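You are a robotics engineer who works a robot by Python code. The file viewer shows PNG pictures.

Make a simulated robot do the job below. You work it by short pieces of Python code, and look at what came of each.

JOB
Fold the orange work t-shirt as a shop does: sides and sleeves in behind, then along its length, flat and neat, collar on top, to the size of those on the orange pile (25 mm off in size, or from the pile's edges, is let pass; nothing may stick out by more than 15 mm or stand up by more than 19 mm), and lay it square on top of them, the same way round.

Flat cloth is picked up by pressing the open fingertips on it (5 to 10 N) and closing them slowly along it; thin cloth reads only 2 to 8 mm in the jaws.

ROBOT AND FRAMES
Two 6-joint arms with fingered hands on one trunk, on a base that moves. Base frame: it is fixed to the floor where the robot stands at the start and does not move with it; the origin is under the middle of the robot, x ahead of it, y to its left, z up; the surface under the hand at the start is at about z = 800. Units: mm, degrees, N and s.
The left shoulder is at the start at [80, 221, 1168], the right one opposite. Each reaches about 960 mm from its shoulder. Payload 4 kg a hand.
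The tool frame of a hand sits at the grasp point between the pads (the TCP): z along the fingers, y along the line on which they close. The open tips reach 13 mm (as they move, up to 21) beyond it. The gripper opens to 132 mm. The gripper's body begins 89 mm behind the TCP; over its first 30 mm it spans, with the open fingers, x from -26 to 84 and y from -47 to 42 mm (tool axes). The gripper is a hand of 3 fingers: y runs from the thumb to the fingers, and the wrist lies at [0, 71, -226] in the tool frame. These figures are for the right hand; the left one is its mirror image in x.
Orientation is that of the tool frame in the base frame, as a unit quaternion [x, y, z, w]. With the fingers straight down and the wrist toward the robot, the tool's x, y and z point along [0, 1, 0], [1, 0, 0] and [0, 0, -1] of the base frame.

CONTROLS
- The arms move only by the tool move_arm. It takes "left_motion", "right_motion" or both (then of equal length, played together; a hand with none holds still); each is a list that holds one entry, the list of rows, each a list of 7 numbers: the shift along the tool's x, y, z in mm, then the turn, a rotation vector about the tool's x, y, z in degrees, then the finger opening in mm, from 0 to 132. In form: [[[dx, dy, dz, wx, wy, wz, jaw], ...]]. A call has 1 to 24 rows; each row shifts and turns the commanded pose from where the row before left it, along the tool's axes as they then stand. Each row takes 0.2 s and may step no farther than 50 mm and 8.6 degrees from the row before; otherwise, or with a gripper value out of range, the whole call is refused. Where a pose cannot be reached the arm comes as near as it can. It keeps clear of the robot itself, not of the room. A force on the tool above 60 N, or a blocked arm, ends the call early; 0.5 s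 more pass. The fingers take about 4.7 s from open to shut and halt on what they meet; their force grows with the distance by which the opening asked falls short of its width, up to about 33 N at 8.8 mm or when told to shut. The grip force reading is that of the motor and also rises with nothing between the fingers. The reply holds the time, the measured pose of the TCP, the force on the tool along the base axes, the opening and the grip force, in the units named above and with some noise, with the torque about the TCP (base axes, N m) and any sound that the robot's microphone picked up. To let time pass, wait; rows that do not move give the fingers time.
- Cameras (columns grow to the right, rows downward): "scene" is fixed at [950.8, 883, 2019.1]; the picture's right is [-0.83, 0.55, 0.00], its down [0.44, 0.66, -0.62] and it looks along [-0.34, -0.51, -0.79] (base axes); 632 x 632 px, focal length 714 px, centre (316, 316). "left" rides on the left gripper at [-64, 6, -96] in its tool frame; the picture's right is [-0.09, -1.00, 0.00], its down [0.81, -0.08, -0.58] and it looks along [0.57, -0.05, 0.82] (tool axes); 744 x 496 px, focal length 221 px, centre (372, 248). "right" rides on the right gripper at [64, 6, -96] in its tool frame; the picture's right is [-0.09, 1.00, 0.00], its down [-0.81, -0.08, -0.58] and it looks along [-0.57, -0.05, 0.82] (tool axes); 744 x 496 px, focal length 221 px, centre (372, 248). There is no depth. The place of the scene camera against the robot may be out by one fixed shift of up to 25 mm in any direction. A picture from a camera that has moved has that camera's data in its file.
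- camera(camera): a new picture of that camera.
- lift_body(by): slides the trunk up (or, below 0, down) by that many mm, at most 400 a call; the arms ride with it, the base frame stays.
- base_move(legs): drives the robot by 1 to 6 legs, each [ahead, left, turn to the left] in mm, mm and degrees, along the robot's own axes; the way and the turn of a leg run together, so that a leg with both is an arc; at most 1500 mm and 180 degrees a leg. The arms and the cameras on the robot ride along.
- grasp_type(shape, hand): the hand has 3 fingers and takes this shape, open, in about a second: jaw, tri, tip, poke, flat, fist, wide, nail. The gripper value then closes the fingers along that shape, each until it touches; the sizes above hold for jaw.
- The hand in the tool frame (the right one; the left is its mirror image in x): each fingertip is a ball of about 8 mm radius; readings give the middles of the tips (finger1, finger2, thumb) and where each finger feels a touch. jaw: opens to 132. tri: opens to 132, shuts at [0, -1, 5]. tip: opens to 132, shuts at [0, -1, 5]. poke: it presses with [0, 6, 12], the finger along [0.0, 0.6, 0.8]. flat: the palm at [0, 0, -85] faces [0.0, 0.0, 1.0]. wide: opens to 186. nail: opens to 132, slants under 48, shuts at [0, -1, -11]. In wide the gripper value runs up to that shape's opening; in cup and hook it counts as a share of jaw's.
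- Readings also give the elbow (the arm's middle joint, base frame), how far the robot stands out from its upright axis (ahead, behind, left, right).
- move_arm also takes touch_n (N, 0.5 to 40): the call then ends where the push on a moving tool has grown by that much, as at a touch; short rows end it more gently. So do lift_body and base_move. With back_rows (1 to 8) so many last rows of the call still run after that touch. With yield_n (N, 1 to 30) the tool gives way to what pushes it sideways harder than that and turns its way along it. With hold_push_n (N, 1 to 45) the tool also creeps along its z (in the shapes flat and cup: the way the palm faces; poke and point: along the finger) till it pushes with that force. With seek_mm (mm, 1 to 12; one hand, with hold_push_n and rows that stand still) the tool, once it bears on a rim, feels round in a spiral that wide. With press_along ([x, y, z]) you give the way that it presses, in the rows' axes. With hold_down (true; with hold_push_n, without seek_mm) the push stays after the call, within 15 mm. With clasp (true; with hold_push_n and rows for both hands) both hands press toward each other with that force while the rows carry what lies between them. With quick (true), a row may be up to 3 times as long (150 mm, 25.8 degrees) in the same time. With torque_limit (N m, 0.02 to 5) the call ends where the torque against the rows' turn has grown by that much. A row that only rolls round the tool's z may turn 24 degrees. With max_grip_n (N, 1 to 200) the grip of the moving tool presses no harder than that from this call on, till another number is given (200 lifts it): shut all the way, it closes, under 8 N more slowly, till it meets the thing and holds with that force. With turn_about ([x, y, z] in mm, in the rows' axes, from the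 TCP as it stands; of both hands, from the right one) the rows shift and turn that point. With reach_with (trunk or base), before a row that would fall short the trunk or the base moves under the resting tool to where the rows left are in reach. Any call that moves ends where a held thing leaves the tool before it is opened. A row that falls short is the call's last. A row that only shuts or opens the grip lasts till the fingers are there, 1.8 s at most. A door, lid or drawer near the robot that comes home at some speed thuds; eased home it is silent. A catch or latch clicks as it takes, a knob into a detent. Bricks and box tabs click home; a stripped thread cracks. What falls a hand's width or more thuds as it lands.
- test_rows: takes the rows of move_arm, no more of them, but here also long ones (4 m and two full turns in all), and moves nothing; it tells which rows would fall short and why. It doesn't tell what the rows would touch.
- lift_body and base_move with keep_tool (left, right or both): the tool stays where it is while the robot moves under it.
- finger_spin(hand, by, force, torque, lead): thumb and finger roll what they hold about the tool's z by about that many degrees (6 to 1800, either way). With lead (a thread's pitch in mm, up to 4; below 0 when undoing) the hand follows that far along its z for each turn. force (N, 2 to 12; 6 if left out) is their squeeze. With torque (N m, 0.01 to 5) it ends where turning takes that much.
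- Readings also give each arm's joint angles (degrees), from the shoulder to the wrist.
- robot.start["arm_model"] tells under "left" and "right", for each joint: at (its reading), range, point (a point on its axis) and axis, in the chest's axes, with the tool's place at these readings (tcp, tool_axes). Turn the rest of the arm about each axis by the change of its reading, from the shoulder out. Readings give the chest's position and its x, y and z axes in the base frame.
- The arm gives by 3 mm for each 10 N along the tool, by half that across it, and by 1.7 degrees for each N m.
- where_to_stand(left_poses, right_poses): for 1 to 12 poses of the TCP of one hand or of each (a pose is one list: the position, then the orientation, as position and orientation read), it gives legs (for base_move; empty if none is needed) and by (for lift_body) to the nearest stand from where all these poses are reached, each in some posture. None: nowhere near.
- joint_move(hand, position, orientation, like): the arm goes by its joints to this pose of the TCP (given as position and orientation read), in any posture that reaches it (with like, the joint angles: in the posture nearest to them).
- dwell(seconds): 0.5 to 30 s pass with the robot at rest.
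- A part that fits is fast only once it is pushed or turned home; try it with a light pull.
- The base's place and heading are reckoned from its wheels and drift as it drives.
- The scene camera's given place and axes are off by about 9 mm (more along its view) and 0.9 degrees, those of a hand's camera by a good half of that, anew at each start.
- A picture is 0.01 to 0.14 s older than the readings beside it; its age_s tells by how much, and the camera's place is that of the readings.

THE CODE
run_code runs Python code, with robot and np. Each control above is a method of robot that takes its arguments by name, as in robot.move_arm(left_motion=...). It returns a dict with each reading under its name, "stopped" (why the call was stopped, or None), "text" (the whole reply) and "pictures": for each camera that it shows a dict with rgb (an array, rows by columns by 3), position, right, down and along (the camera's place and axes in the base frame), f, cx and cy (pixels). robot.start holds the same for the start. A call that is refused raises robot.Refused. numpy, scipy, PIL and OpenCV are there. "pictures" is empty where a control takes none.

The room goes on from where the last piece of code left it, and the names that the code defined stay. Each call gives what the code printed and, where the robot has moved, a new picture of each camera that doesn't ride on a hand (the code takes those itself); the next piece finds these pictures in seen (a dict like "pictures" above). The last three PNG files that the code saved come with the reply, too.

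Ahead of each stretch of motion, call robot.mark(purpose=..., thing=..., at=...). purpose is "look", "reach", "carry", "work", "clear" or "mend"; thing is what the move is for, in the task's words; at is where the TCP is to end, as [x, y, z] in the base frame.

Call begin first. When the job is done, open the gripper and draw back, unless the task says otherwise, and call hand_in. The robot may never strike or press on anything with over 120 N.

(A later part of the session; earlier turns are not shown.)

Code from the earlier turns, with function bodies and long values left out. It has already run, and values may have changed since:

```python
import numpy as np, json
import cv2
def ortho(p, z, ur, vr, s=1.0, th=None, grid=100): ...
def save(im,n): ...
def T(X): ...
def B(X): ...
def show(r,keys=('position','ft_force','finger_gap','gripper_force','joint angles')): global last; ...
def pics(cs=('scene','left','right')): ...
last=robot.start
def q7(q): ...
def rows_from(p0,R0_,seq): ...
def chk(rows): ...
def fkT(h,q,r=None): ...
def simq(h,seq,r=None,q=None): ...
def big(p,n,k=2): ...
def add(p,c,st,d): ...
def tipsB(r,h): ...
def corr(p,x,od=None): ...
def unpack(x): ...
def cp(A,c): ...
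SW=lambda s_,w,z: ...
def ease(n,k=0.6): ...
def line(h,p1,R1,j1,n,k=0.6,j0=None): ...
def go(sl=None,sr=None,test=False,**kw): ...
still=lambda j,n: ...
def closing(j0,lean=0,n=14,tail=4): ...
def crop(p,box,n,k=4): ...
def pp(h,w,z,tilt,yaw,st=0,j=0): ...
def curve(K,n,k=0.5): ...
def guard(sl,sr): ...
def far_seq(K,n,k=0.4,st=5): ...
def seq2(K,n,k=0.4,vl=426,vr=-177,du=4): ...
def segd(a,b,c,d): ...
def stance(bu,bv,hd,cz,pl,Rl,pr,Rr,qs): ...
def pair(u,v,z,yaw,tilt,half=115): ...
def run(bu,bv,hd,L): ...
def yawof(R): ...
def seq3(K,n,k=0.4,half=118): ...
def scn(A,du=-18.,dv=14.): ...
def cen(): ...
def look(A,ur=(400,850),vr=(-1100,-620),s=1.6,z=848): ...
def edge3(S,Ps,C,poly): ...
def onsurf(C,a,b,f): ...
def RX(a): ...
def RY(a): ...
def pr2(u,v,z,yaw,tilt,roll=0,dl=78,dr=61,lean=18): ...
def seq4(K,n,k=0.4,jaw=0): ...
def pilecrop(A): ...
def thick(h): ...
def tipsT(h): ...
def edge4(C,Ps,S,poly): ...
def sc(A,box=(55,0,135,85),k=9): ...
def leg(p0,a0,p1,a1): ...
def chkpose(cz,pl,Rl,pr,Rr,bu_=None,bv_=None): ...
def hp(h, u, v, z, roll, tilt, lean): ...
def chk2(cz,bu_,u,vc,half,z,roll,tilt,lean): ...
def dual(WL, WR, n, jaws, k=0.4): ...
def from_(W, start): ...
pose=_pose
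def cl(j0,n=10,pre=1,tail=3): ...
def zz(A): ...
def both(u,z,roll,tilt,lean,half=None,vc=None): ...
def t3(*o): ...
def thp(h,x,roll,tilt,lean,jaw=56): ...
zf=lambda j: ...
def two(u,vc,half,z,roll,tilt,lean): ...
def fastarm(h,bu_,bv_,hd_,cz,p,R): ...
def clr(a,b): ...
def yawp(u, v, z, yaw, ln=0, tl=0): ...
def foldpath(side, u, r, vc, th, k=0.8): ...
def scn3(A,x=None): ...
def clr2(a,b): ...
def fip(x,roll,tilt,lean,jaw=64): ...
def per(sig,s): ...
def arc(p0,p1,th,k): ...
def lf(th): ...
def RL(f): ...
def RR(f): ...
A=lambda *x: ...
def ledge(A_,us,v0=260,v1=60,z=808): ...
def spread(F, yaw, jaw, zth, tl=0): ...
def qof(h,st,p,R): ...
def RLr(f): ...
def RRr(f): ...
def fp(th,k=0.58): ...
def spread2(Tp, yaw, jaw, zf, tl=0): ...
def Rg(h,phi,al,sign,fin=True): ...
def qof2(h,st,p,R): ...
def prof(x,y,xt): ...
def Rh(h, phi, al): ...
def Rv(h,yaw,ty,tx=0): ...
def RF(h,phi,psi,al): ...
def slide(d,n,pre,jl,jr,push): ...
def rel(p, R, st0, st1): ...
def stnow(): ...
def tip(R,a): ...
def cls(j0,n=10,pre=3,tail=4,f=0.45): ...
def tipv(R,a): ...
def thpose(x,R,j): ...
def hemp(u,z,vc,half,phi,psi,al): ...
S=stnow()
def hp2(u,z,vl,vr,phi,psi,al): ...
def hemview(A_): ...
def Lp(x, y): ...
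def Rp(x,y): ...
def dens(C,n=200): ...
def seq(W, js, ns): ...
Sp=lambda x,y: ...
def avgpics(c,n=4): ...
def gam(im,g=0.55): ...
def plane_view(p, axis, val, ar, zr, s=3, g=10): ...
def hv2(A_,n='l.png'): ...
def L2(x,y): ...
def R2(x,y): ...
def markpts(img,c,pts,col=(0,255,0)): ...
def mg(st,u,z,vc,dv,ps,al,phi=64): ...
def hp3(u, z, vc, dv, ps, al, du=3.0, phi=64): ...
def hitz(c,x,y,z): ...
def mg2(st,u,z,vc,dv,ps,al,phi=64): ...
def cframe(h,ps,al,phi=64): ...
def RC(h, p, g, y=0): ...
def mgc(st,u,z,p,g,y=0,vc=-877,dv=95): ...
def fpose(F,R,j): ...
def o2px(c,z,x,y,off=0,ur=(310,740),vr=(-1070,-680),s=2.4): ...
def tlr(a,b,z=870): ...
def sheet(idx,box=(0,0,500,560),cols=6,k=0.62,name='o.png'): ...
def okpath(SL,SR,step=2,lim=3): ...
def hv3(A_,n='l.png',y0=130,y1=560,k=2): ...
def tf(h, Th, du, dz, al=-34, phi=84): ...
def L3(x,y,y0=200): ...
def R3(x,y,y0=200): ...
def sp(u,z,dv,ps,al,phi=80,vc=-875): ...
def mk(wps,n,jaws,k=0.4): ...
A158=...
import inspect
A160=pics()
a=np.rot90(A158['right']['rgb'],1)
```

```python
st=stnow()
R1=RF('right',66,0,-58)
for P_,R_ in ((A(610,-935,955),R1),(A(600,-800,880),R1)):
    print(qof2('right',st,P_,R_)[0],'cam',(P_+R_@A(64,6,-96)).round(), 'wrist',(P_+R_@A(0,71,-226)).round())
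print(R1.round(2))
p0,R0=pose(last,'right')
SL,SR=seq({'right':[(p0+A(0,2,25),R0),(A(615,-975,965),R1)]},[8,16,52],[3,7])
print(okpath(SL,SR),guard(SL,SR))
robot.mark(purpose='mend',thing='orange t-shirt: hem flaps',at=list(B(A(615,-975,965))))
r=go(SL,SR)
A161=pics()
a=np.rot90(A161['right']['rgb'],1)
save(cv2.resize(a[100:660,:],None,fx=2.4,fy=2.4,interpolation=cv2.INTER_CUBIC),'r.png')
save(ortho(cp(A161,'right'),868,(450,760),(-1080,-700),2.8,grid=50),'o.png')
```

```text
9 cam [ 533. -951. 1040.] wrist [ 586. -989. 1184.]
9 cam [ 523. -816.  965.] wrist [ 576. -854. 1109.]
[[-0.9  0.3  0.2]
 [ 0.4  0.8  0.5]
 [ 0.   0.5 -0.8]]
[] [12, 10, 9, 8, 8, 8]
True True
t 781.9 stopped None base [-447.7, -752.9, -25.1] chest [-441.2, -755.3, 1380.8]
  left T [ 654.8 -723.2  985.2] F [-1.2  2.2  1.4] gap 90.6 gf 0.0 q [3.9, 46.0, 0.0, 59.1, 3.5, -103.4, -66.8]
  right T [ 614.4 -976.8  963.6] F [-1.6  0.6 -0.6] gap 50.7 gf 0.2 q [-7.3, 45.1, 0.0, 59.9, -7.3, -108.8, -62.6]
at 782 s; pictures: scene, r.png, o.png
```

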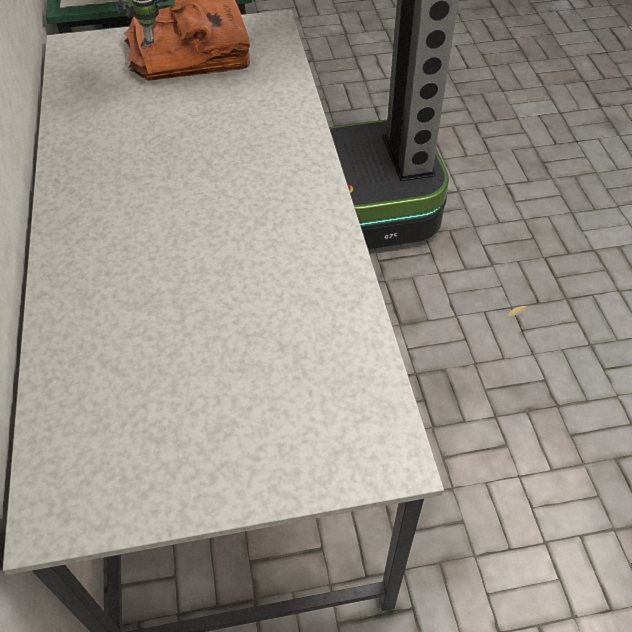

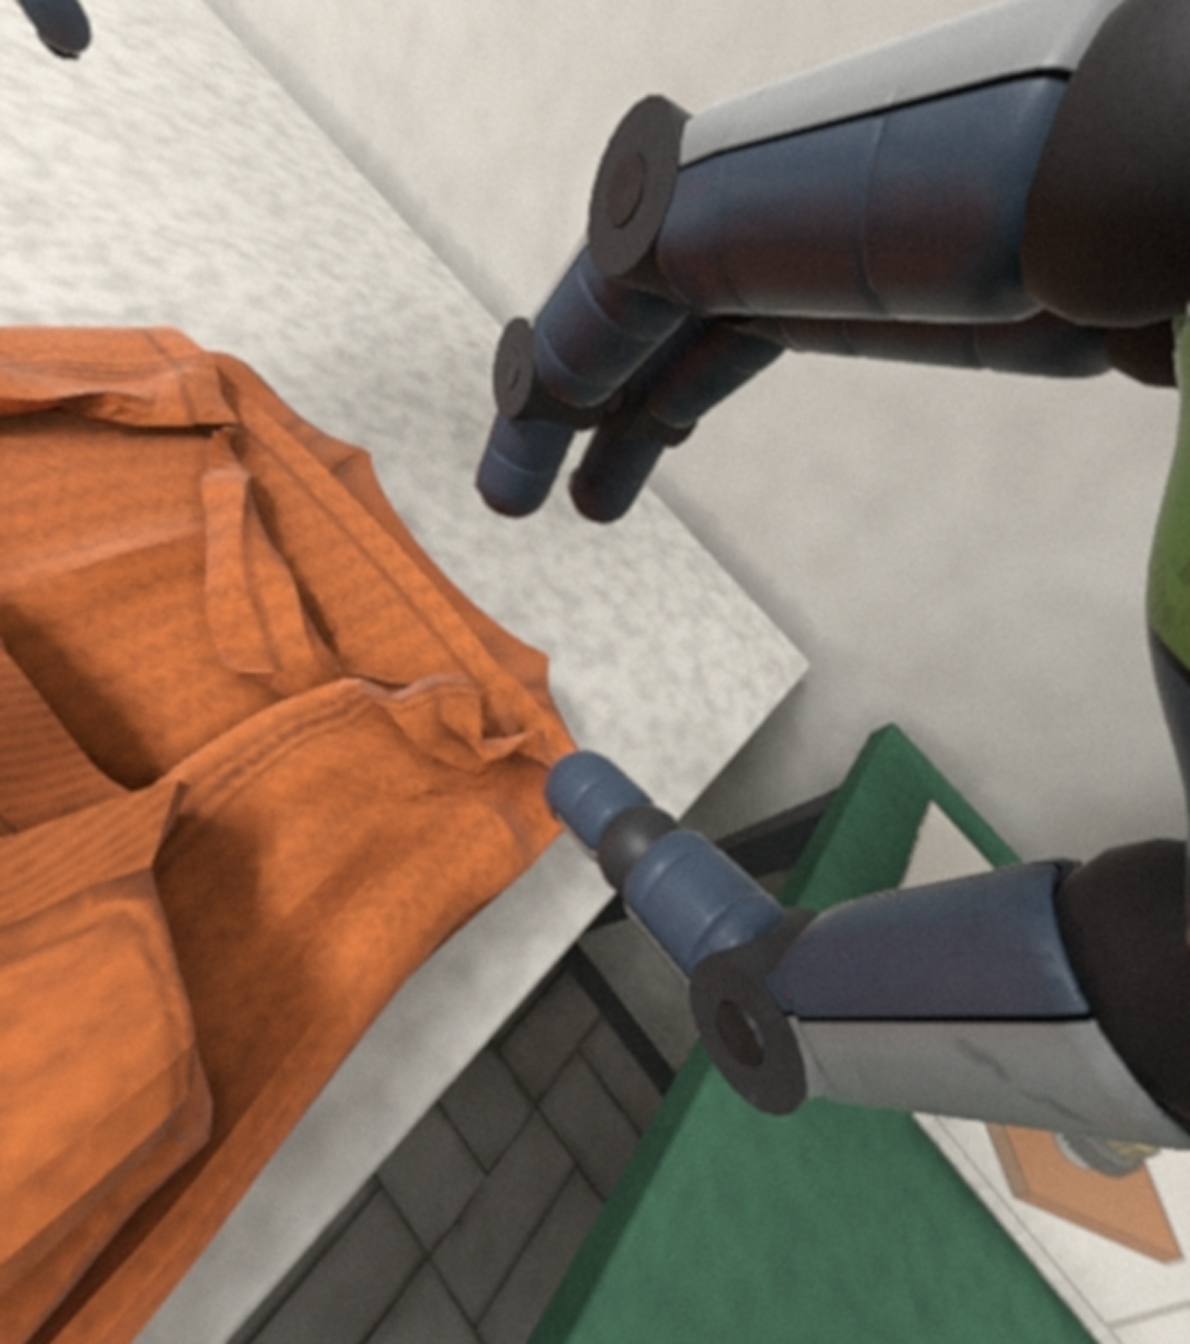

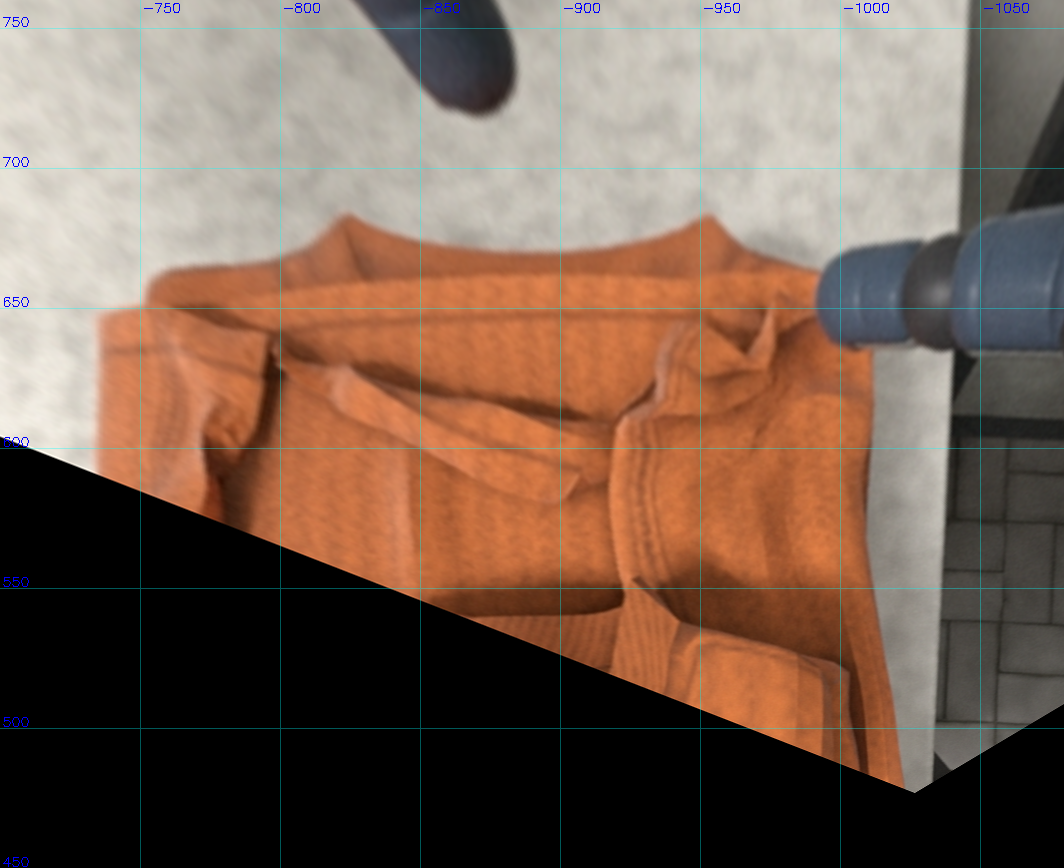

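```python
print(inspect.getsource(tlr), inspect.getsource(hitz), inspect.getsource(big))
aL=avgpics('left',4).astype(np.uint8);aR=avgpics('right',4).astype(np.uint8)
L=np.rot90(aL,-1);R_=np.rot90(aR,1)
save(cv2.resize(L[270:600,290:496],None,fx=4,fy=4,interpolation=cv2.INTER_CUBIC),'l.png')
save(cv2.resize(gam(R_[220:460,0:260],0.8),None,fx=5,fy=5,interpolation=cv2.INTER_CUBIC),'r.png')
```

```text
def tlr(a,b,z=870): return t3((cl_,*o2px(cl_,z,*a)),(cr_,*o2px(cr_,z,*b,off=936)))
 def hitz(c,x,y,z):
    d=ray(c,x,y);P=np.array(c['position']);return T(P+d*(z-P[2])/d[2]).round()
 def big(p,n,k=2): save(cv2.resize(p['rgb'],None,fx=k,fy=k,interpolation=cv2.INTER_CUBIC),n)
at 782 s; pictures: l.png, r.png
```

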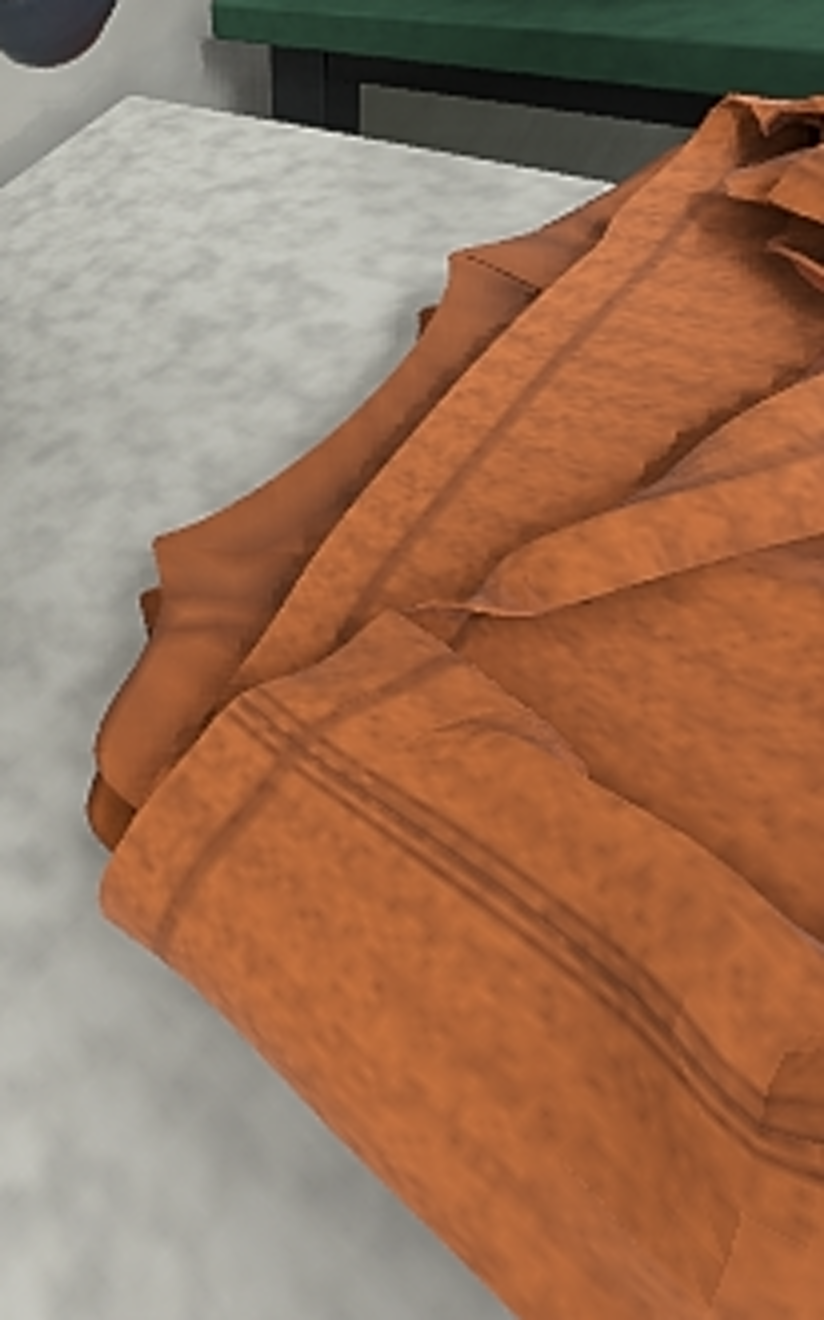

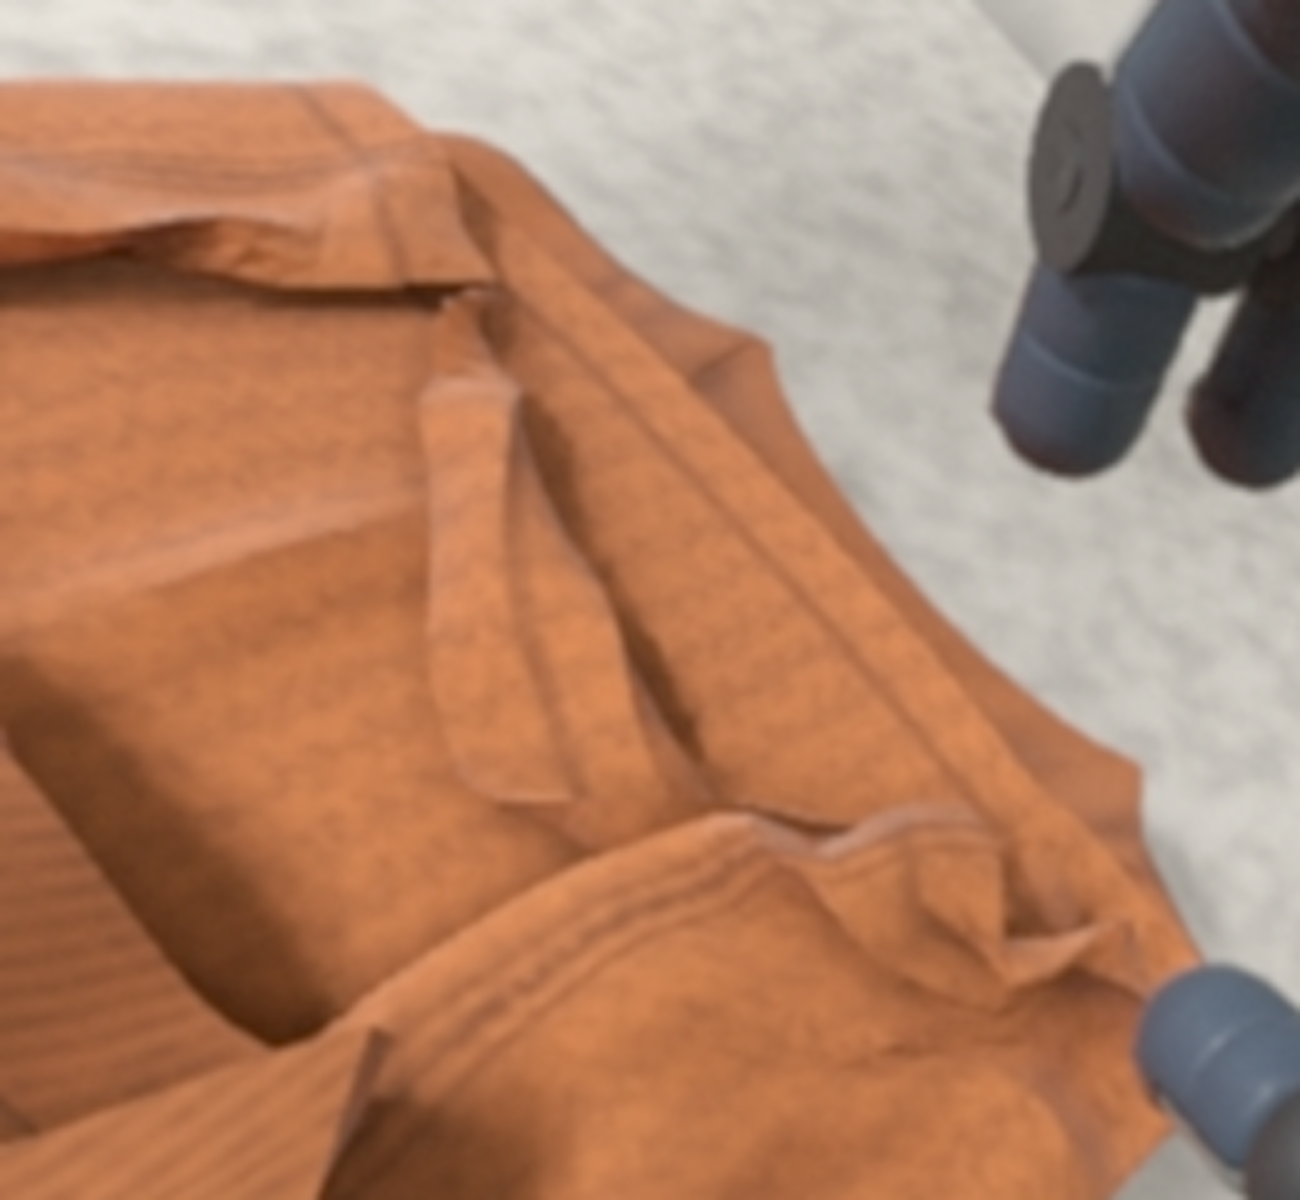

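```python
cl=cp(A161,'left');cr=cp(A161,'right')
def Lp(x,y,x0=290,y0=270,k=4): # rot90(-1) picture -> raw px
    X=x0+x/k;Y=y0+y/k;return (Y,496-X)
def Rp(x,y,x0=0,y0=220,k=5):
    X=x0+x/k;Y=y0+y/k;return (744-Y,X)
for n,a,b in [('flap corner',(388,608),(497,283)),('flap edge hem line',(456,654),(410,286)),('seam at hem line',(293,742),(365,158)),('band tip',(418,607),(447,297)),('edge notch',(588,776),(135,252)),('rflap corner',(727,188),(975,815)),('pile neck L',(155,541),(768,345)),('pile neck R',(452,256),(1140,765))]:
    print(n,t3((cl,*Lp(*a)),(cr,*Rp(*b))))
for a in[(588,776),(700,850),(824,945)]: print([hitz(cl,*Lp(*a),z) for z in (865,875,885)])
for b in[(135,252),(0,268),(280,290)]: print([hitz(cr,*Rp(*b),z) for z in (865,875,885)])
print(T(cl['position']),T(cr['position']))
```

```text
flap corner (array([ 637.8, -799.5,  870.7]), [array([-1.,  1.]), array([-0.3, -1.1])])
flap edge hem line (array([ 623.2, -797.6,  870.7]), [array([-1. ,  1.1]), array([-0.3, -1.2])])
seam at hem line (array([ 634. , -761.7,  870.3]), [array([-0.6,  0.6]), array([-0.1, -0.7])])
band tip (array([ 630.4, -801.7,  871.5]), [array([ 1.8, -2. ]), array([0.6, 2.1])])
edge notch (array([ 592.1, -786. ,  874. ]), [array([ 4. , -5.1]), array([0.6, 4.9])])
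rflap corner (array([ 639.2, -946.9,  880.2]), [array([ 0.8, -1.2]), array([0.8, 1.2])])
pile neck L (array([ 703.5, -799.5,  841. ]), [array([-0.8,  0.6]), array([-0.4, -0.8])])
pile neck R (array([ 703. , -946.8,  841.4]), [array([-1. ,  0.9]), array([-0.8, -1.3])])
[array([ 596., -791.,  865.]), array([ 595., -786.,  875.]), array([ 594., -781.,  885.])]
[array([ 580., -790.,  865.]), array([ 579., -785.,  875.]), array([ 579., -780.,  885.])]
[array([ 563., -787.,  865.]), array([ 564., -782.,  875.]), array([ 565., -777.,  885.])]
[array([ 591., -776.,  865.]), array([ 588., -787.,  875.]), array([ 585., -799.,  885.])]
[array([ 574., -776.,  865.]), array([ 572., -788.,  875.]), array([ 569., -800.,  885.])]
[array([ 607., -788.,  865.]), array([ 603., -799.,  875.]), array([ 599., -811.,  885.])]
[ 578.3 -688.3 1061.6] [ 536.5 -993.7 1047.6]
at 782 s; pictures: none, as the robot has not moved
```

```python
st=stnow();print(st)
for phi in (60,70,80):
  for psi in (-10,-5,0):
    o=[]
    for al,j in((-76,30),(-58,5)):
        P_,R_=thpose((586,-799,868),RF('right',phi,psi,al),j)
        o.append((qof2('right',st,P_,R_)[0],(P_+R_@A(64,6,-96)).round()))
    print(phi,psi,o)
```

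```text
(-117.92855625108334, -867.9784303889902, -2.1000000000000014, 1380.8)
60 -10 [(-7, array([ 515., -763.,  962.])), (26, array([ 496., -800.,  948.]))]
60 -5 [(-21, array([ 524., -763.,  967.])), (25, array([ 503., -800.,  955.]))]
60 0 [(-35, array([ 533., -763.,  972.])), (26, array([ 511., -800.,  962.]))]
70 -10 [(-4, array([ 510., -773.,  961.])), (28, array([ 497., -813.,  948.]))]
70 -5 [(-18, array([ 518., -773.,  967.])), (27, array([ 505., -813.,  955.]))]
70 0 [(-32, array([ 527., -773.,  972.])), (19, array([ 513., -813.,  962.]))]
80 -10 [(-1, array([ 507., -784.,  960.])), (30, array([ 501., -826.,  948.]))]
80 -5 [(-15, array([ 515., -784.,  967.])), (31, array([ 508., -826.,  956.]))]
80 0 [(-29, array([ 524., -784.,  972.])), (6, array([ 516., -826.,  962.]))]
at 782 s; pictures: none, as the robot has not moved
```

```python
for cz in (1410,1440,1470):
  s2=(st[0],st[1],st[2],cz)
  for phi,psi in ((70,-5),(80,-5),(80,0)):
    o=[]
    for th,al,j,dphi in(((586,-799,868),-76,30,0),((586,-799,868),-58,5,0),((575,-850,915),-50,5,-10),((565,-882,874),-46,5,-16),((565,-905,900),-46,40,-16)):
        P_,R_=thpose(th,RF('right',phi+dphi,psi,al),j)
        o.append(qof2('right',s2,P_,R_)[0])
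    print(cz,phi,psi,o, (P_+R_@A(64,6,-96)).round())
print(qof2('right',st,*thpose((586,-799,868),RF('right',80,0,-76),30)),qof2('right',st,*thpose((586,-799,868),RF('right',80,0,-58),5)))
```

```text
1410 70 -5 [-27, 26, 21, 27, 21] [ 479. -904.  989.]
1410 80 -5 [-24, 15, 22, 28, 22] [ 480. -917.  989.]
1410 80 0 [-37, -3, 20, 25, 19] [ 488. -917.  996.]
1440 70 -5 [-37, 5, 26, 33, 26] [ 479. -904.  989.]
1440 80 -5 [-34, -1, 27, 34, 27] [ 480. -917.  989.]
1440 80 0 [-47, -14, 25, 31, 24] [ 488. -917.  996.]
1470 70 -5 [-48, -8, 31, 38, 31] [ 479. -904.  989.]
1470 80 -5 [-45, -13, 33, 39, 32] [ 480. -917.  989.]
1470 80 0 [-58, -26, 31, 37, 29] [ 488. -917.  996.]
(-29, [-29.0, 63.0, 12.0, -20.0, -88.0, -49.0]) (6, [-23.0, 62.0, 12.0, -7.0, -78.0, -57.0])
at 782 s; pictures: none, as the robot has not moved
```

```python
for cz in (1381,1350,1320):
  s2=(st[0],st[1],st[2],cz)
  for phi,psi in ((70,-5),(80,-5),(80,-10)):
    o=[]
    for th,al,j,dphi in(((586,-799,868),-72,24,0),((586,-799,868),-58,5,0),((575,-850,915),-50,5,-10),((565,-882,874),-46,5,-16),((565,-905,900),-46,40,-16)):
        P_,R_=thpose(th,RF('right',phi+dphi,psi,al),j)
        o.append(qof2('right',s2,P_,R_)[0])
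    print(cz,phi,psi,o,qof2('right',s2,*thpose((586,-799,868),RF('right',phi,psi,-72),24))[1])
print(qof2('right',st,*pose(last,'right')), qof2('left',st,*pose(last,'left')))
print(robot.start['arm_model']['right'])
```

```text
1381 70 -5 [-7, 27, 16, 23, 17] [-29.0, 63.0, 12.0, -17.0, -85.0, -39.0]
1381 80 -5 [-5, 31, 18, 23, 18] [-29.0, 63.0, 12.0, -20.0, -83.0, -48.0]
1381 80 -10 [8, 30, 21, 27, 21] [-30.0, 62.0, 12.0, -22.0, -80.0, -46.0]
1350 70 -5 [2, 21, 12, 18, 12] [-29.0, 65.0, 12.0, -17.0, -89.0, -40.0]
1350 80 -5 [3, 24, 13, 18, 13] [-29.0, 65.0, 12.0, -20.0, -86.0, -49.0]
1350 80 -10 [24, 25, 16, 22, 17] [-30.0, 56.0, 30.0, -22.0, -91.0, -50.0]
1320 70 -5 [9, 16, 7, 13, 8] [-29.0, 67.0, 12.0, -17.0, -92.0, -41.0]
1320 80 -5 [16, 19, 9, 14, 9] [-29.0, 65.0, 18.0, -20.0, -92.0, -51.0]
1320 80 -10 [18, 20, 12, 18, 12] [-30.0, 54.0, 38.0, -22.0, -97.0, -53.0]
(8, [-8.0, 47.0, 55.0, -7.0, -107.0, -62.0]) (14, [4.0, 48.0, 55.0, 4.0, -101.0, -67.0])
{'at': [-3.71, 75.6, 0.0, 129.86, -2.63, 114.87, 1.84], 'range': [[-107.0, 107.0], [-66.0, 124.0], [0.0, 0.0], [2.0, 147.0], [-164.0, 164.0], [-115.0, 115.0], [-172.0, 172.0]], 'point': [[76.3, -222.3, 103.7], [76.6, -222.2, 0.1], [185.4, -215.1, -27.6], [448.6, -198.0, -55.3], [435.5, -199.0, 59.8], [335.2, -205.7, 269.5], [290.6, -205.6, 215.5]], 'axis': [[0.0029, 0.0012, -1.0], [0.0647, -0.9979, -0.001], [0.0, 0.0, 0.0], [0.0647, -0.9979, -0.001], [-0.4315, -0.0288, 0.9017], [0.0233, -0.9995, -0.0208], [-0.6368, 0.0012, -0.7711]], 'slides': [False, False, False, False, False, False, False], 'tcp': [266.3, -205.5, 43.3], 'tool_axes': [[0.0015, 1.0, 0.0003], [1.0, -0.0015, 0.0078], [0.0078, 0.0003, -1.0]]}
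at 782 s; pictures: none, as the robot has not moved
```

```python
sc=avgpics('scene',8).astype(np.uint8)
S=dict(scn3);S['rgb']=sc
crop(S,(110,0,290,100),'s.png',7)
save(plane_view(S,'v',-765,(320,720),(800,1000),3),'p.png')
save(plane_view(S,'v',-875,(320,720),(800,1000),3),'p2.png')
```

```text
Traceback (most recent call last):
  File "code313", line 2, in <module>
    S=dict(scn3);S['rgb']=sc
TypeError: 'function' object is not iterable
at 782 s; pictures: none, as the robot has not moved
```

```python
S=dict(scn3(A161)) if 'scene' in inspect.getsource(scn3) else dict(scn3(A161['scene']))
S['rgb']=sc
crop(S,(110,0,290,100),'s.png',7)
save(plane_view(S,'v',-765,(320,720),(800,1000),3),'p.png')
save(plane_view(S,'v',-875,(320,720),(800,1000),3),'p2.png')
```

```text
at 782 s; pictures: s.png, p.png, p2.png
```

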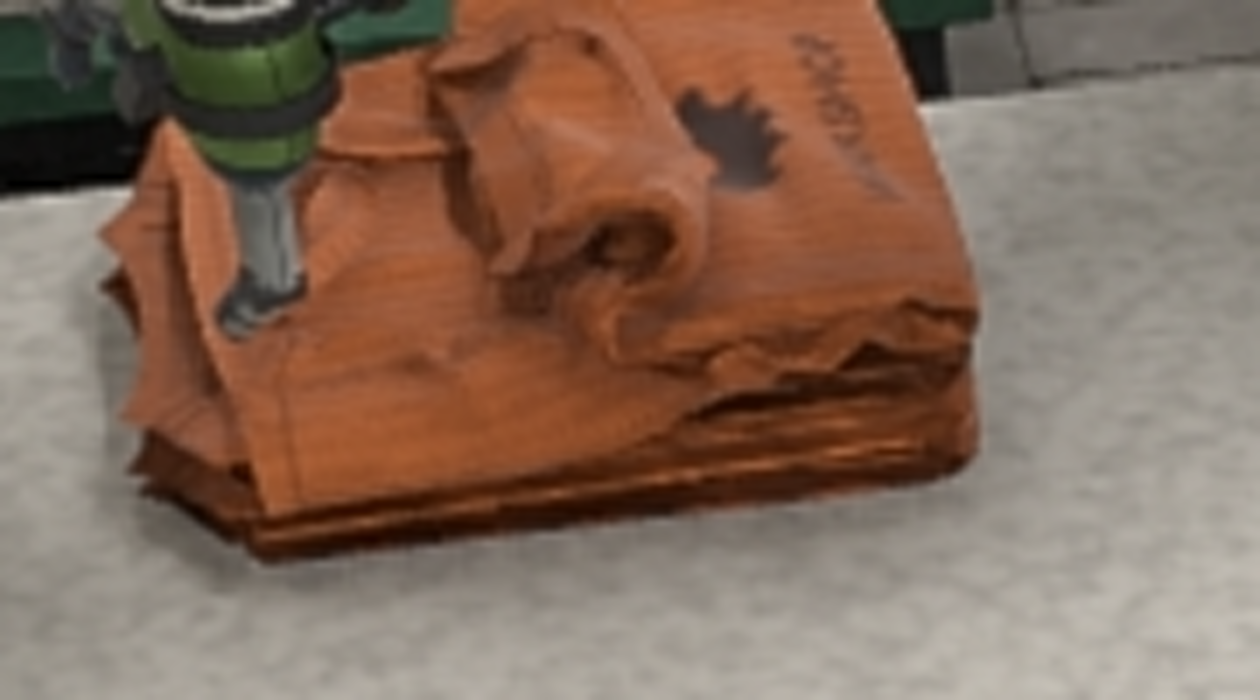

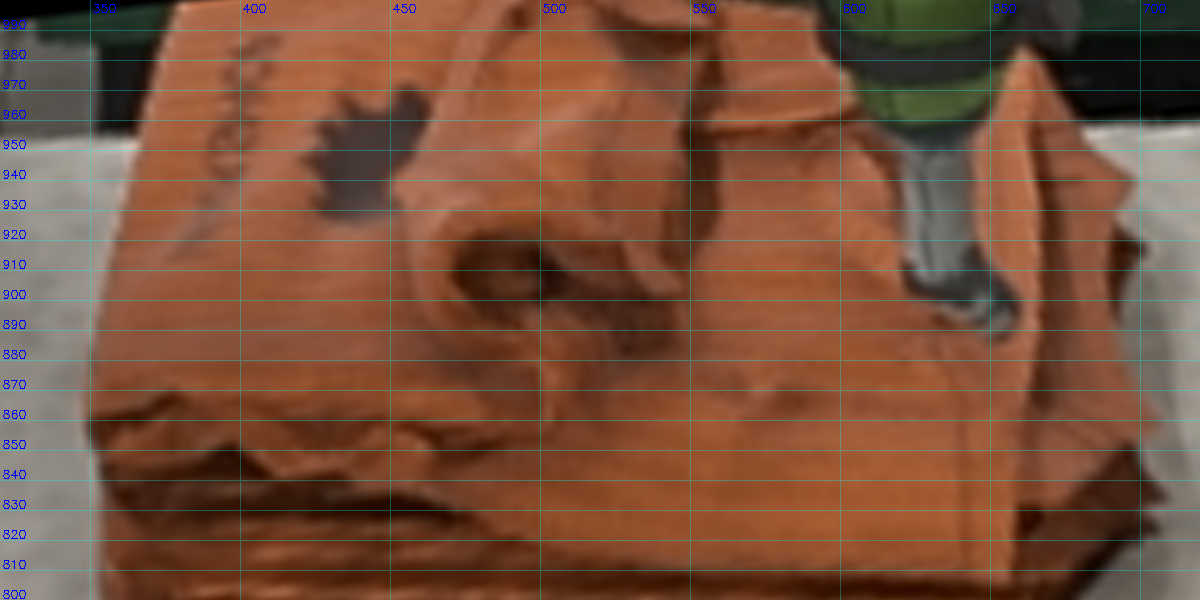

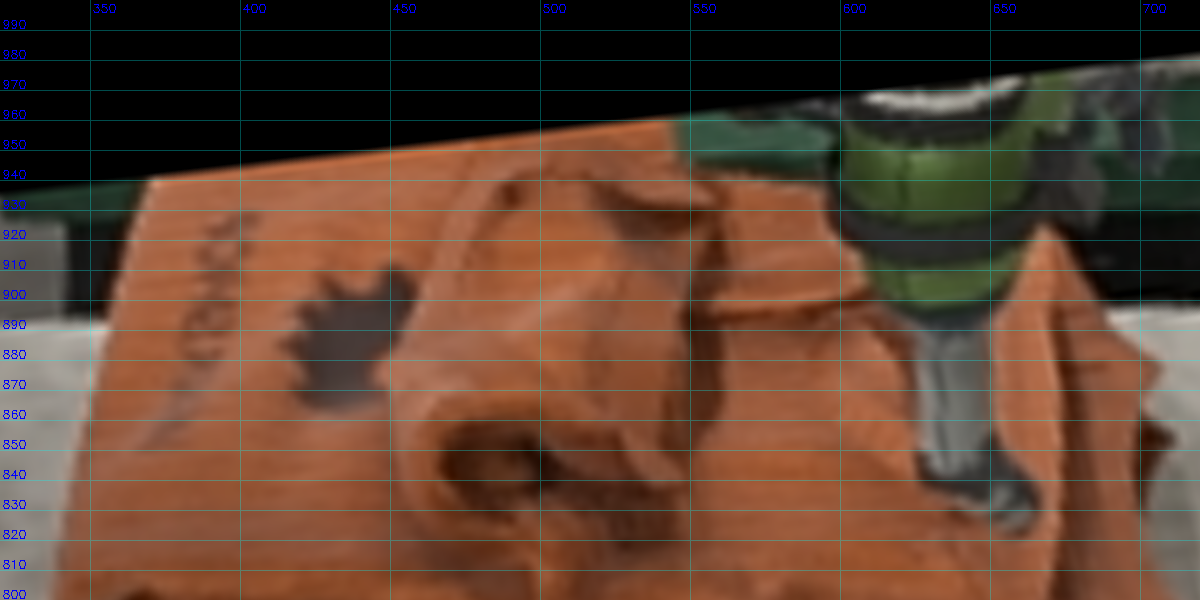

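```python
s2=(st[0],st[1],st[2],1331)
PHI,PSI=76,-3
for th,al,j,dphi in(((586,-799,868),-72,24,0),((586,-799,868),-58,5,0),((575,-850,915),-54,5,-8),((565,-882,874),-52,5,-14),((565,-905,900),-52,40,-14)):
    P_,R_=thpose(th,RF('right',PHI+dphi,PSI,al),j);print(qof2('right',s2,P_,R_),(P_+R_@A(64,6,-96)).round())
PL=(A(575,-655,1020),RF('left',80,0,-50))
print(qof2('left',st,*PL))
PR=thpose((586,-801,868+50+16),RF('right',PHI,PSI,-72),24)
p0,R0=pose(last,'right');pl0,Rl0=pose(last,'left')
SL,SR=seq({'left':[PL],'right':[PR]},{'left':[90,40],'right':[51,24]},[11])
if okpath(SL,SR) and guard(SL,SR):
    robot.mark(purpose='mend',thing='orange t-shirt: left hem flap',at=list(B(PR[0]-A(0,0,66))))
    r=go(SL,SR)
    r=robot.lift_body(by=-50);show(r)
    A162=pics();hv3(A162,y0=100,y1=640);print(tipsT('right'))
```

```text
(2, [-28.0, 67.0, 12.0, -18.0, -90.0, -47.0]) [ 517. -789.  968.]
(20, [-24.0, 50.0, 43.0, -8.0, -95.0, -55.0]) [ 510. -821.  958.]
(7, [-19.0, 41.0, 67.0, -4.0, -108.0, -52.0]) [ 494. -868. 1002.]
(10, [-16.0, 35.0, 71.0, -2.0, -105.0, -48.0]) [ 481. -895.  959.]
(6, [-15.0, 36.0, 74.0, -2.0, -109.0, -50.0]) [ 487. -905.  996.]
(-4, [10.0, 41.0, 74.0, 0.0, -115.0, -88.0])
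[12, 9, 6, 4, 1, -4, -4] [8, 9, 10, 11, 15, 6, 6]
at 782 s; pictures: none, as the robot has not moved
```

```python
PHI,PSI=78,-6
s2=(st[0],st[1],st[2],1336)
for th,al,j,dphi,ps in(((586,-799,868),-70,22,0,PSI),((586,-799,868),-58,5,0,-3),((575,-850,915),-54,5,-8,-3),((565,-882,874),-52,5,-14,-3),((565,-905,900),-52,40,-14,-3)):
    P_,R_=thpose(th,RF('right',PHI+dphi,ps,al),j);print(qof2('right',s2,P_,R_),(P_+R_@A(64,6,-96)).round())
PL=(A(590,-655,1005),RF('left',80,-10,-50))
print(qof2('left',st,*PL))
PR=thpose((586,-801,868+45+16),RF('right',PHI,PSI,-70),22)
SL,SR=seq({'left':[PL],'right':[PR]},{'left':[90,40],'right':[51,22]},[11])
if okpath(SL,SR) and guard(SL,SR):
    robot.mark(purpose='mend',thing='orange t-shirt: left hem flap',at=list(B(PR[0]-A(0,0,61))))
    r=go(SL,SR)
    r=robot.lift_body(by=-45);show(r)
    A162=pics();hv3(A162,y0=100,y1=640);print(tipsT('right'))
```

```text
(22, [-28.0, 60.0, 26.0, -18.0, -93.0, -50.0]) [ 511. -796.  964.]
(21, [-24.0, 51.0, 41.0, -8.0, -94.0, -57.0]) [ 511. -824.  958.]
(8, [-19.0, 41.0, 66.0, -4.0, -107.0, -54.0]) [ 495. -871. 1002.]
(11, [-16.0, 35.0, 70.0, -2.0, -104.0, -51.0]) [ 482. -897.  959.]
(7, [-15.0, 37.0, 73.0, -2.0, -108.0, -52.0]) [ 487. -908.  996.]
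(9, [11.0, 36.0, 80.0, 2.0, -106.0, -88.0])
[13, 12, 11, 10, 9, 9, 9] [9, 9, 10, 12, 14, 18, 18]
t 785.1 stopped None base [-447.7, -752.9, -25.1] chest [-441.2, -753.9, 1380.8]
  left T [ 589.3 -654.4 1005. ] F [-1.1  1.4  1.2] gap 39.8 gf 0.0 q [10.5, 34.8, 0.0, 82.8, 1.7, -107.4, -87.7]
  right T [ 588.5 -783.1  939. ] F [-0.4  0.1  0.2] gap 23.0 gf 0.0 q [-28.3, 54.2, 0.0, 39.4, -18.7, -100.4, -52.6]
t 786.4 stopped None base [-447.7, -752.9, -25.1] chest [-441.7, -754.0, 1336.4]
  left T [ 589.4 -655.   960.8] F [-0.5  1.5  1.2] gap 39.8 gf 0.1 q [10.4, 34.9, 0.0, 82.7, 1.7, -107.3, -87.6]
  right T [ 587.8 -784.5  894.3] F [-0.3  0.9  0.2] gap 23.0 gf 0.1 q [-28.2, 54.0, 0.0, 39.8, -18.7, -100.5, -52.7]
[array([ 580.4, -762.2,  895.4]), array([ 603.7, -769.5,  896.8]), array([ 585.3, -801.4,  883.5])]
at 786 s; pictures: scene, l.png
```

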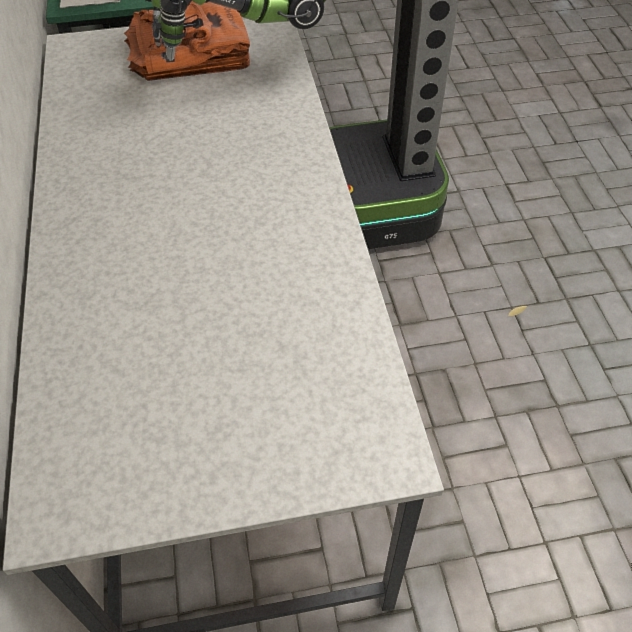

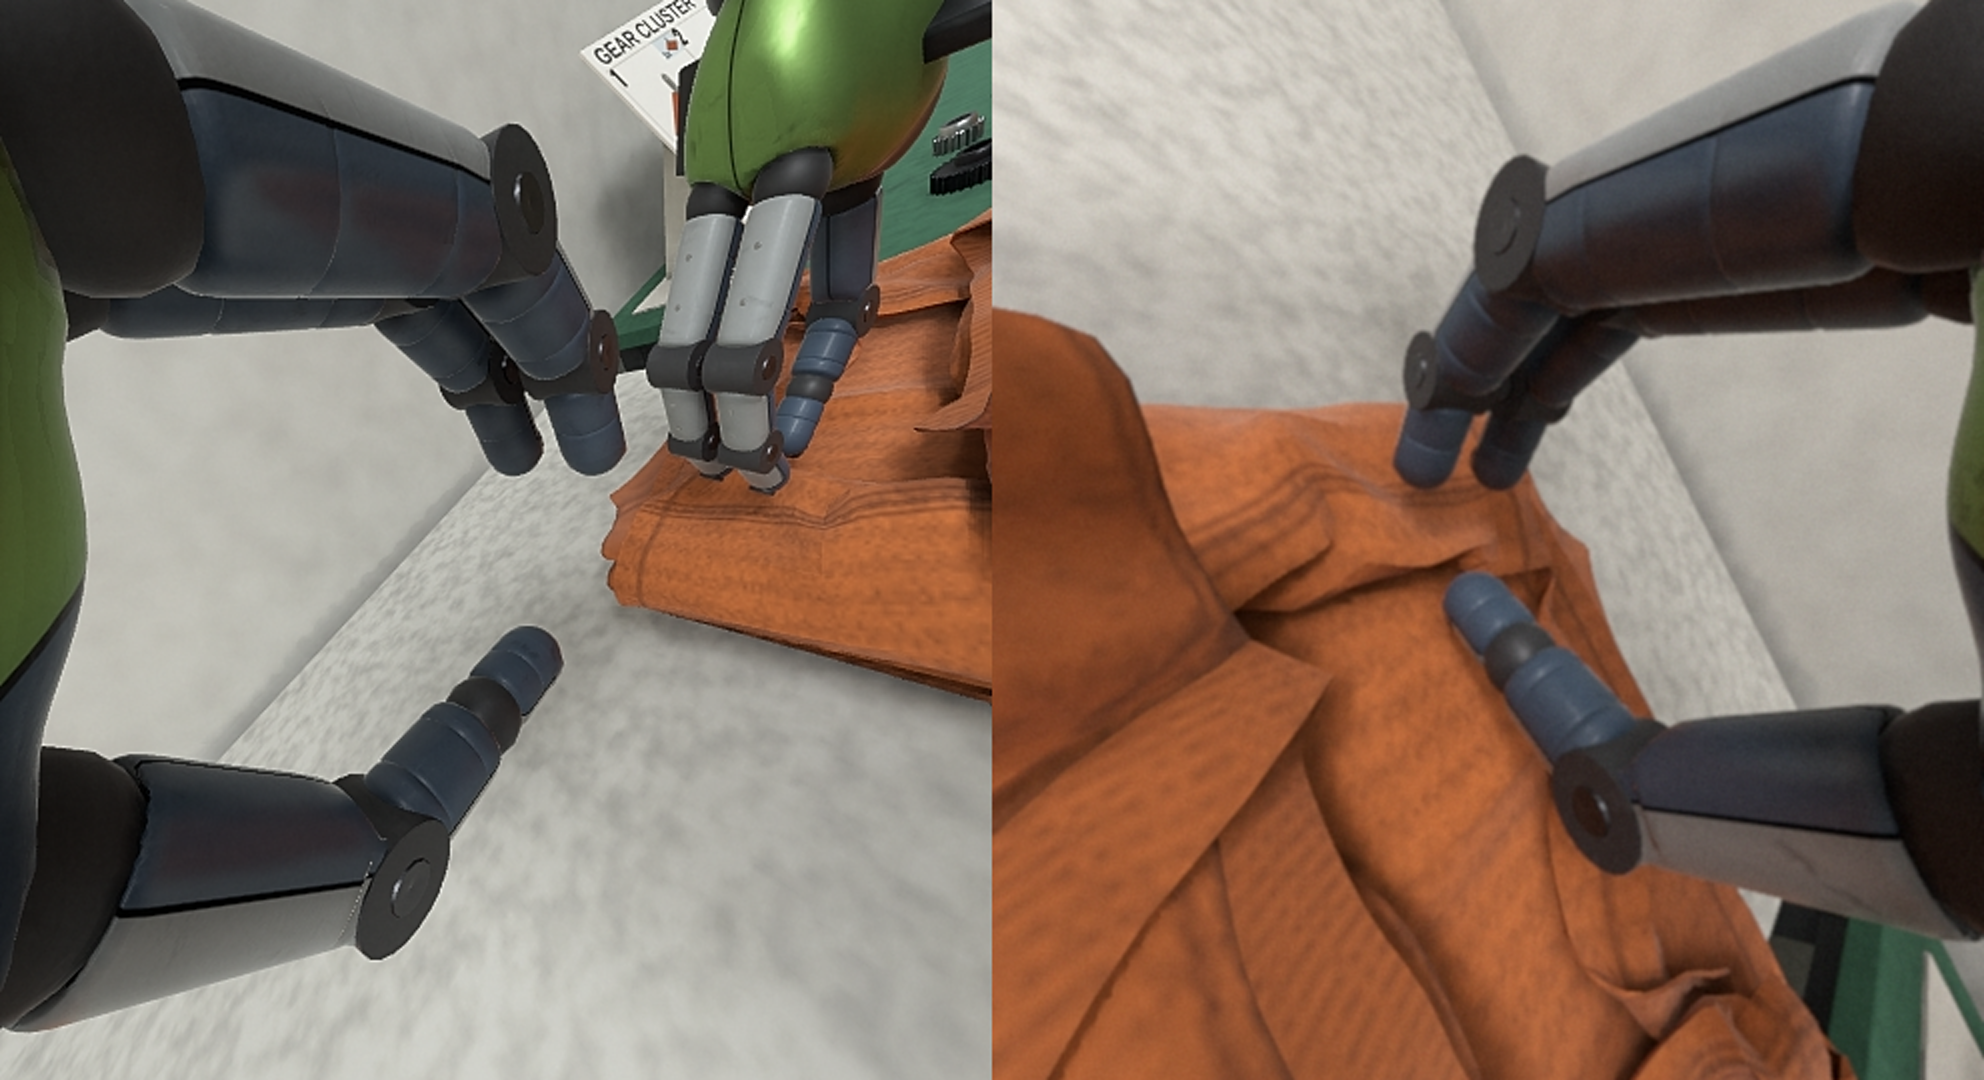

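```python
st=stnow()
R0=RF('right',PHI,PSI,-70)
SL,SR=seq({'right':[thpose((583,-799,872),R0,22),thpose((583,-796,867),R0,22)]},[22,22,22],[3,2])
r=go(None,SR+[SR[-1]]*2,touch_n=5)
print(tipsT('right'));print(last['text'][-400:])
A163=pics()
a=np.rot90(A163['left']['rgb'],-1)[230:450,290:496];b=np.rot90(A163['right']['rgb'],1)[270:490,90:330]
save(cv2.resize(np.hstack([a,b]),None,fx=4,fy=4,interpolation=cv2.INTER_CUBIC),'l.png')
```

```text
t 788.2 stopped stopped in row 6 (right hand): the force on the tool changed by as much as was asked; the commanded pose now lies on the row's line, as far along as the tool got base [-447.8, -752.9, -25.1] chest [-441.8, -753.9, 1336.3]
  left T [ 589.7 -654.4  960.1] F [-0.9  1.4  1.4] gap 39.8 gf 0.1 q [10.5, 34.9, 0.0, 82.5, 1.7, -107.2, -87.7]
  right T [ 586.6 -781.   882.2] F [-1.7 -0.2  2.9] gap 22.1 gf 0.0 q [-28.5, 54.7, 0.0, 36.4, -18.8, -98.1, -52.0]
[array([ 579. , -758.7,  883.2]), array([ 602.4, -765.8,  884.6]), array([ 584.3, -797.9,  871.5])]
p): [-589.0, 251.0]
robot x, y, heading: [-447.8, -752.9, -25.1]
stands out: [730.0, 290.0, 370.0, 320.0]
chest position: [-441.8, -753.9, 1336.3]
chest axes: [[0.9068, -0.4215, -0.0033], [0.4215, 0.9068, -0.0011], [0.0035, -0.0004, 1.0]]
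stopped in row 6 (right hand): the force on the tool changed by as much as was asked; the commanded pose now lies on the row's line, as far along as the tool got
at 788 s; pictures: scene, l.png
```

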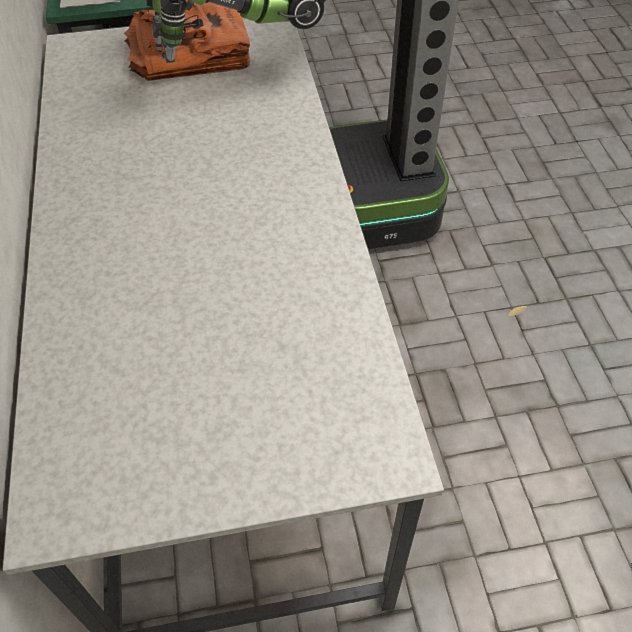

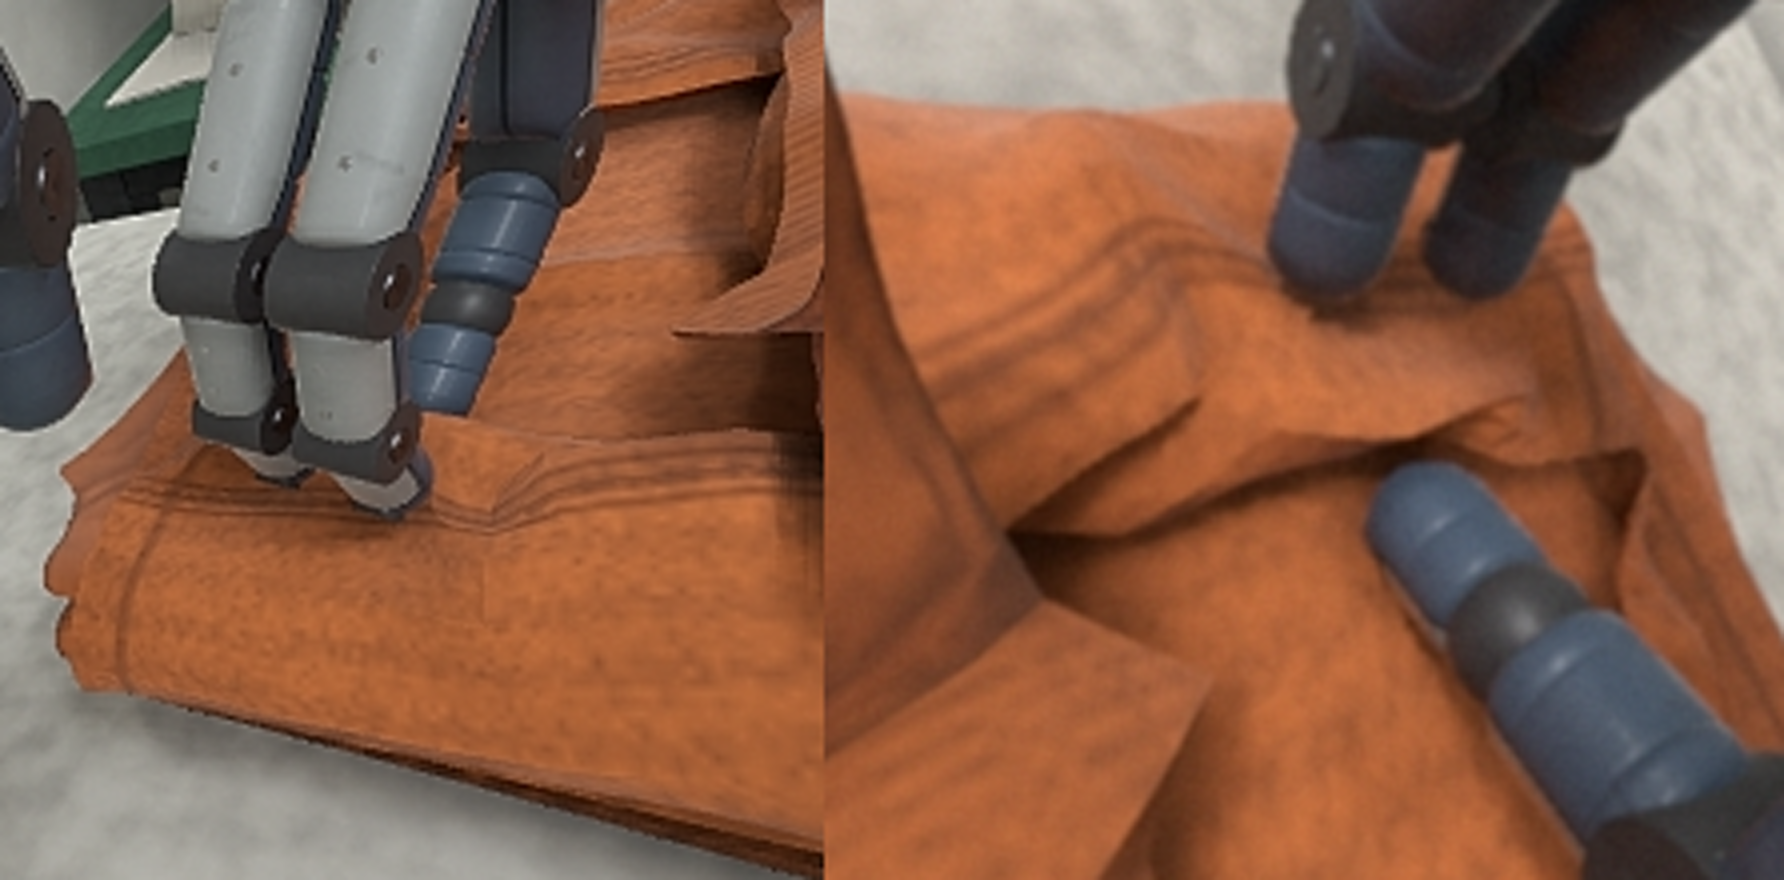

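```python
th=A(584,-796.5,872.3)
SR=[]
for j,al,ps,dv in((19,-71,-6,0),(15,-71,-6,0.5),(11,-69,-5,1),(7,-66,-4.5,1.5),(3,-62,-4,2),(0,-60,-3,2),(0,-60,-3,2)):
    SR.append((*thpose(th+A(0,dv,0),RF('right',PHI,ps,al),max(j,4)),j))
r=go(None,SR)
print(tipsT('right'))
A164=pics()
def zz(A_,n='l.png'):
    a=np.rot90(A_['left']['rgb'],-1)[200:480,260:496];b=np.rot90(A_['right']['rgb'],1)[240:520,60:330]
    save(cv2.resize(np.hstack([a,b]),None,fx=3.6,fy=3.6,interpolation=cv2.INTER_CUBIC),n)
zz(A164)
```

```text
t 789.9 stopped None base [-447.7, -752.9, -25.1] chest [-441.6, -754.3, 1336.4]
  left T [ 589.7 -654.6  960.2] F [-1.   1.5  1.2] gap 39.8 gf 0.0 q [10.5, 34.9, 0.0, 82.6, 1.7, -107.2, -87.7]
  right T [ 584.4 -787.9  880.7] F [-0.5  1.2 -0.5] gap 10.1 gf 33.1 q [-24.7, 48.9, 0.0, 46.6, -9.6, -98.0, -55.9]
[array([ 574.3, -778.5,  881.2]), array([ 597.4, -783.9,  883.3]), array([ 584. , -791.3,  879.9])]
at 790 s; pictures: scene, l.png
```

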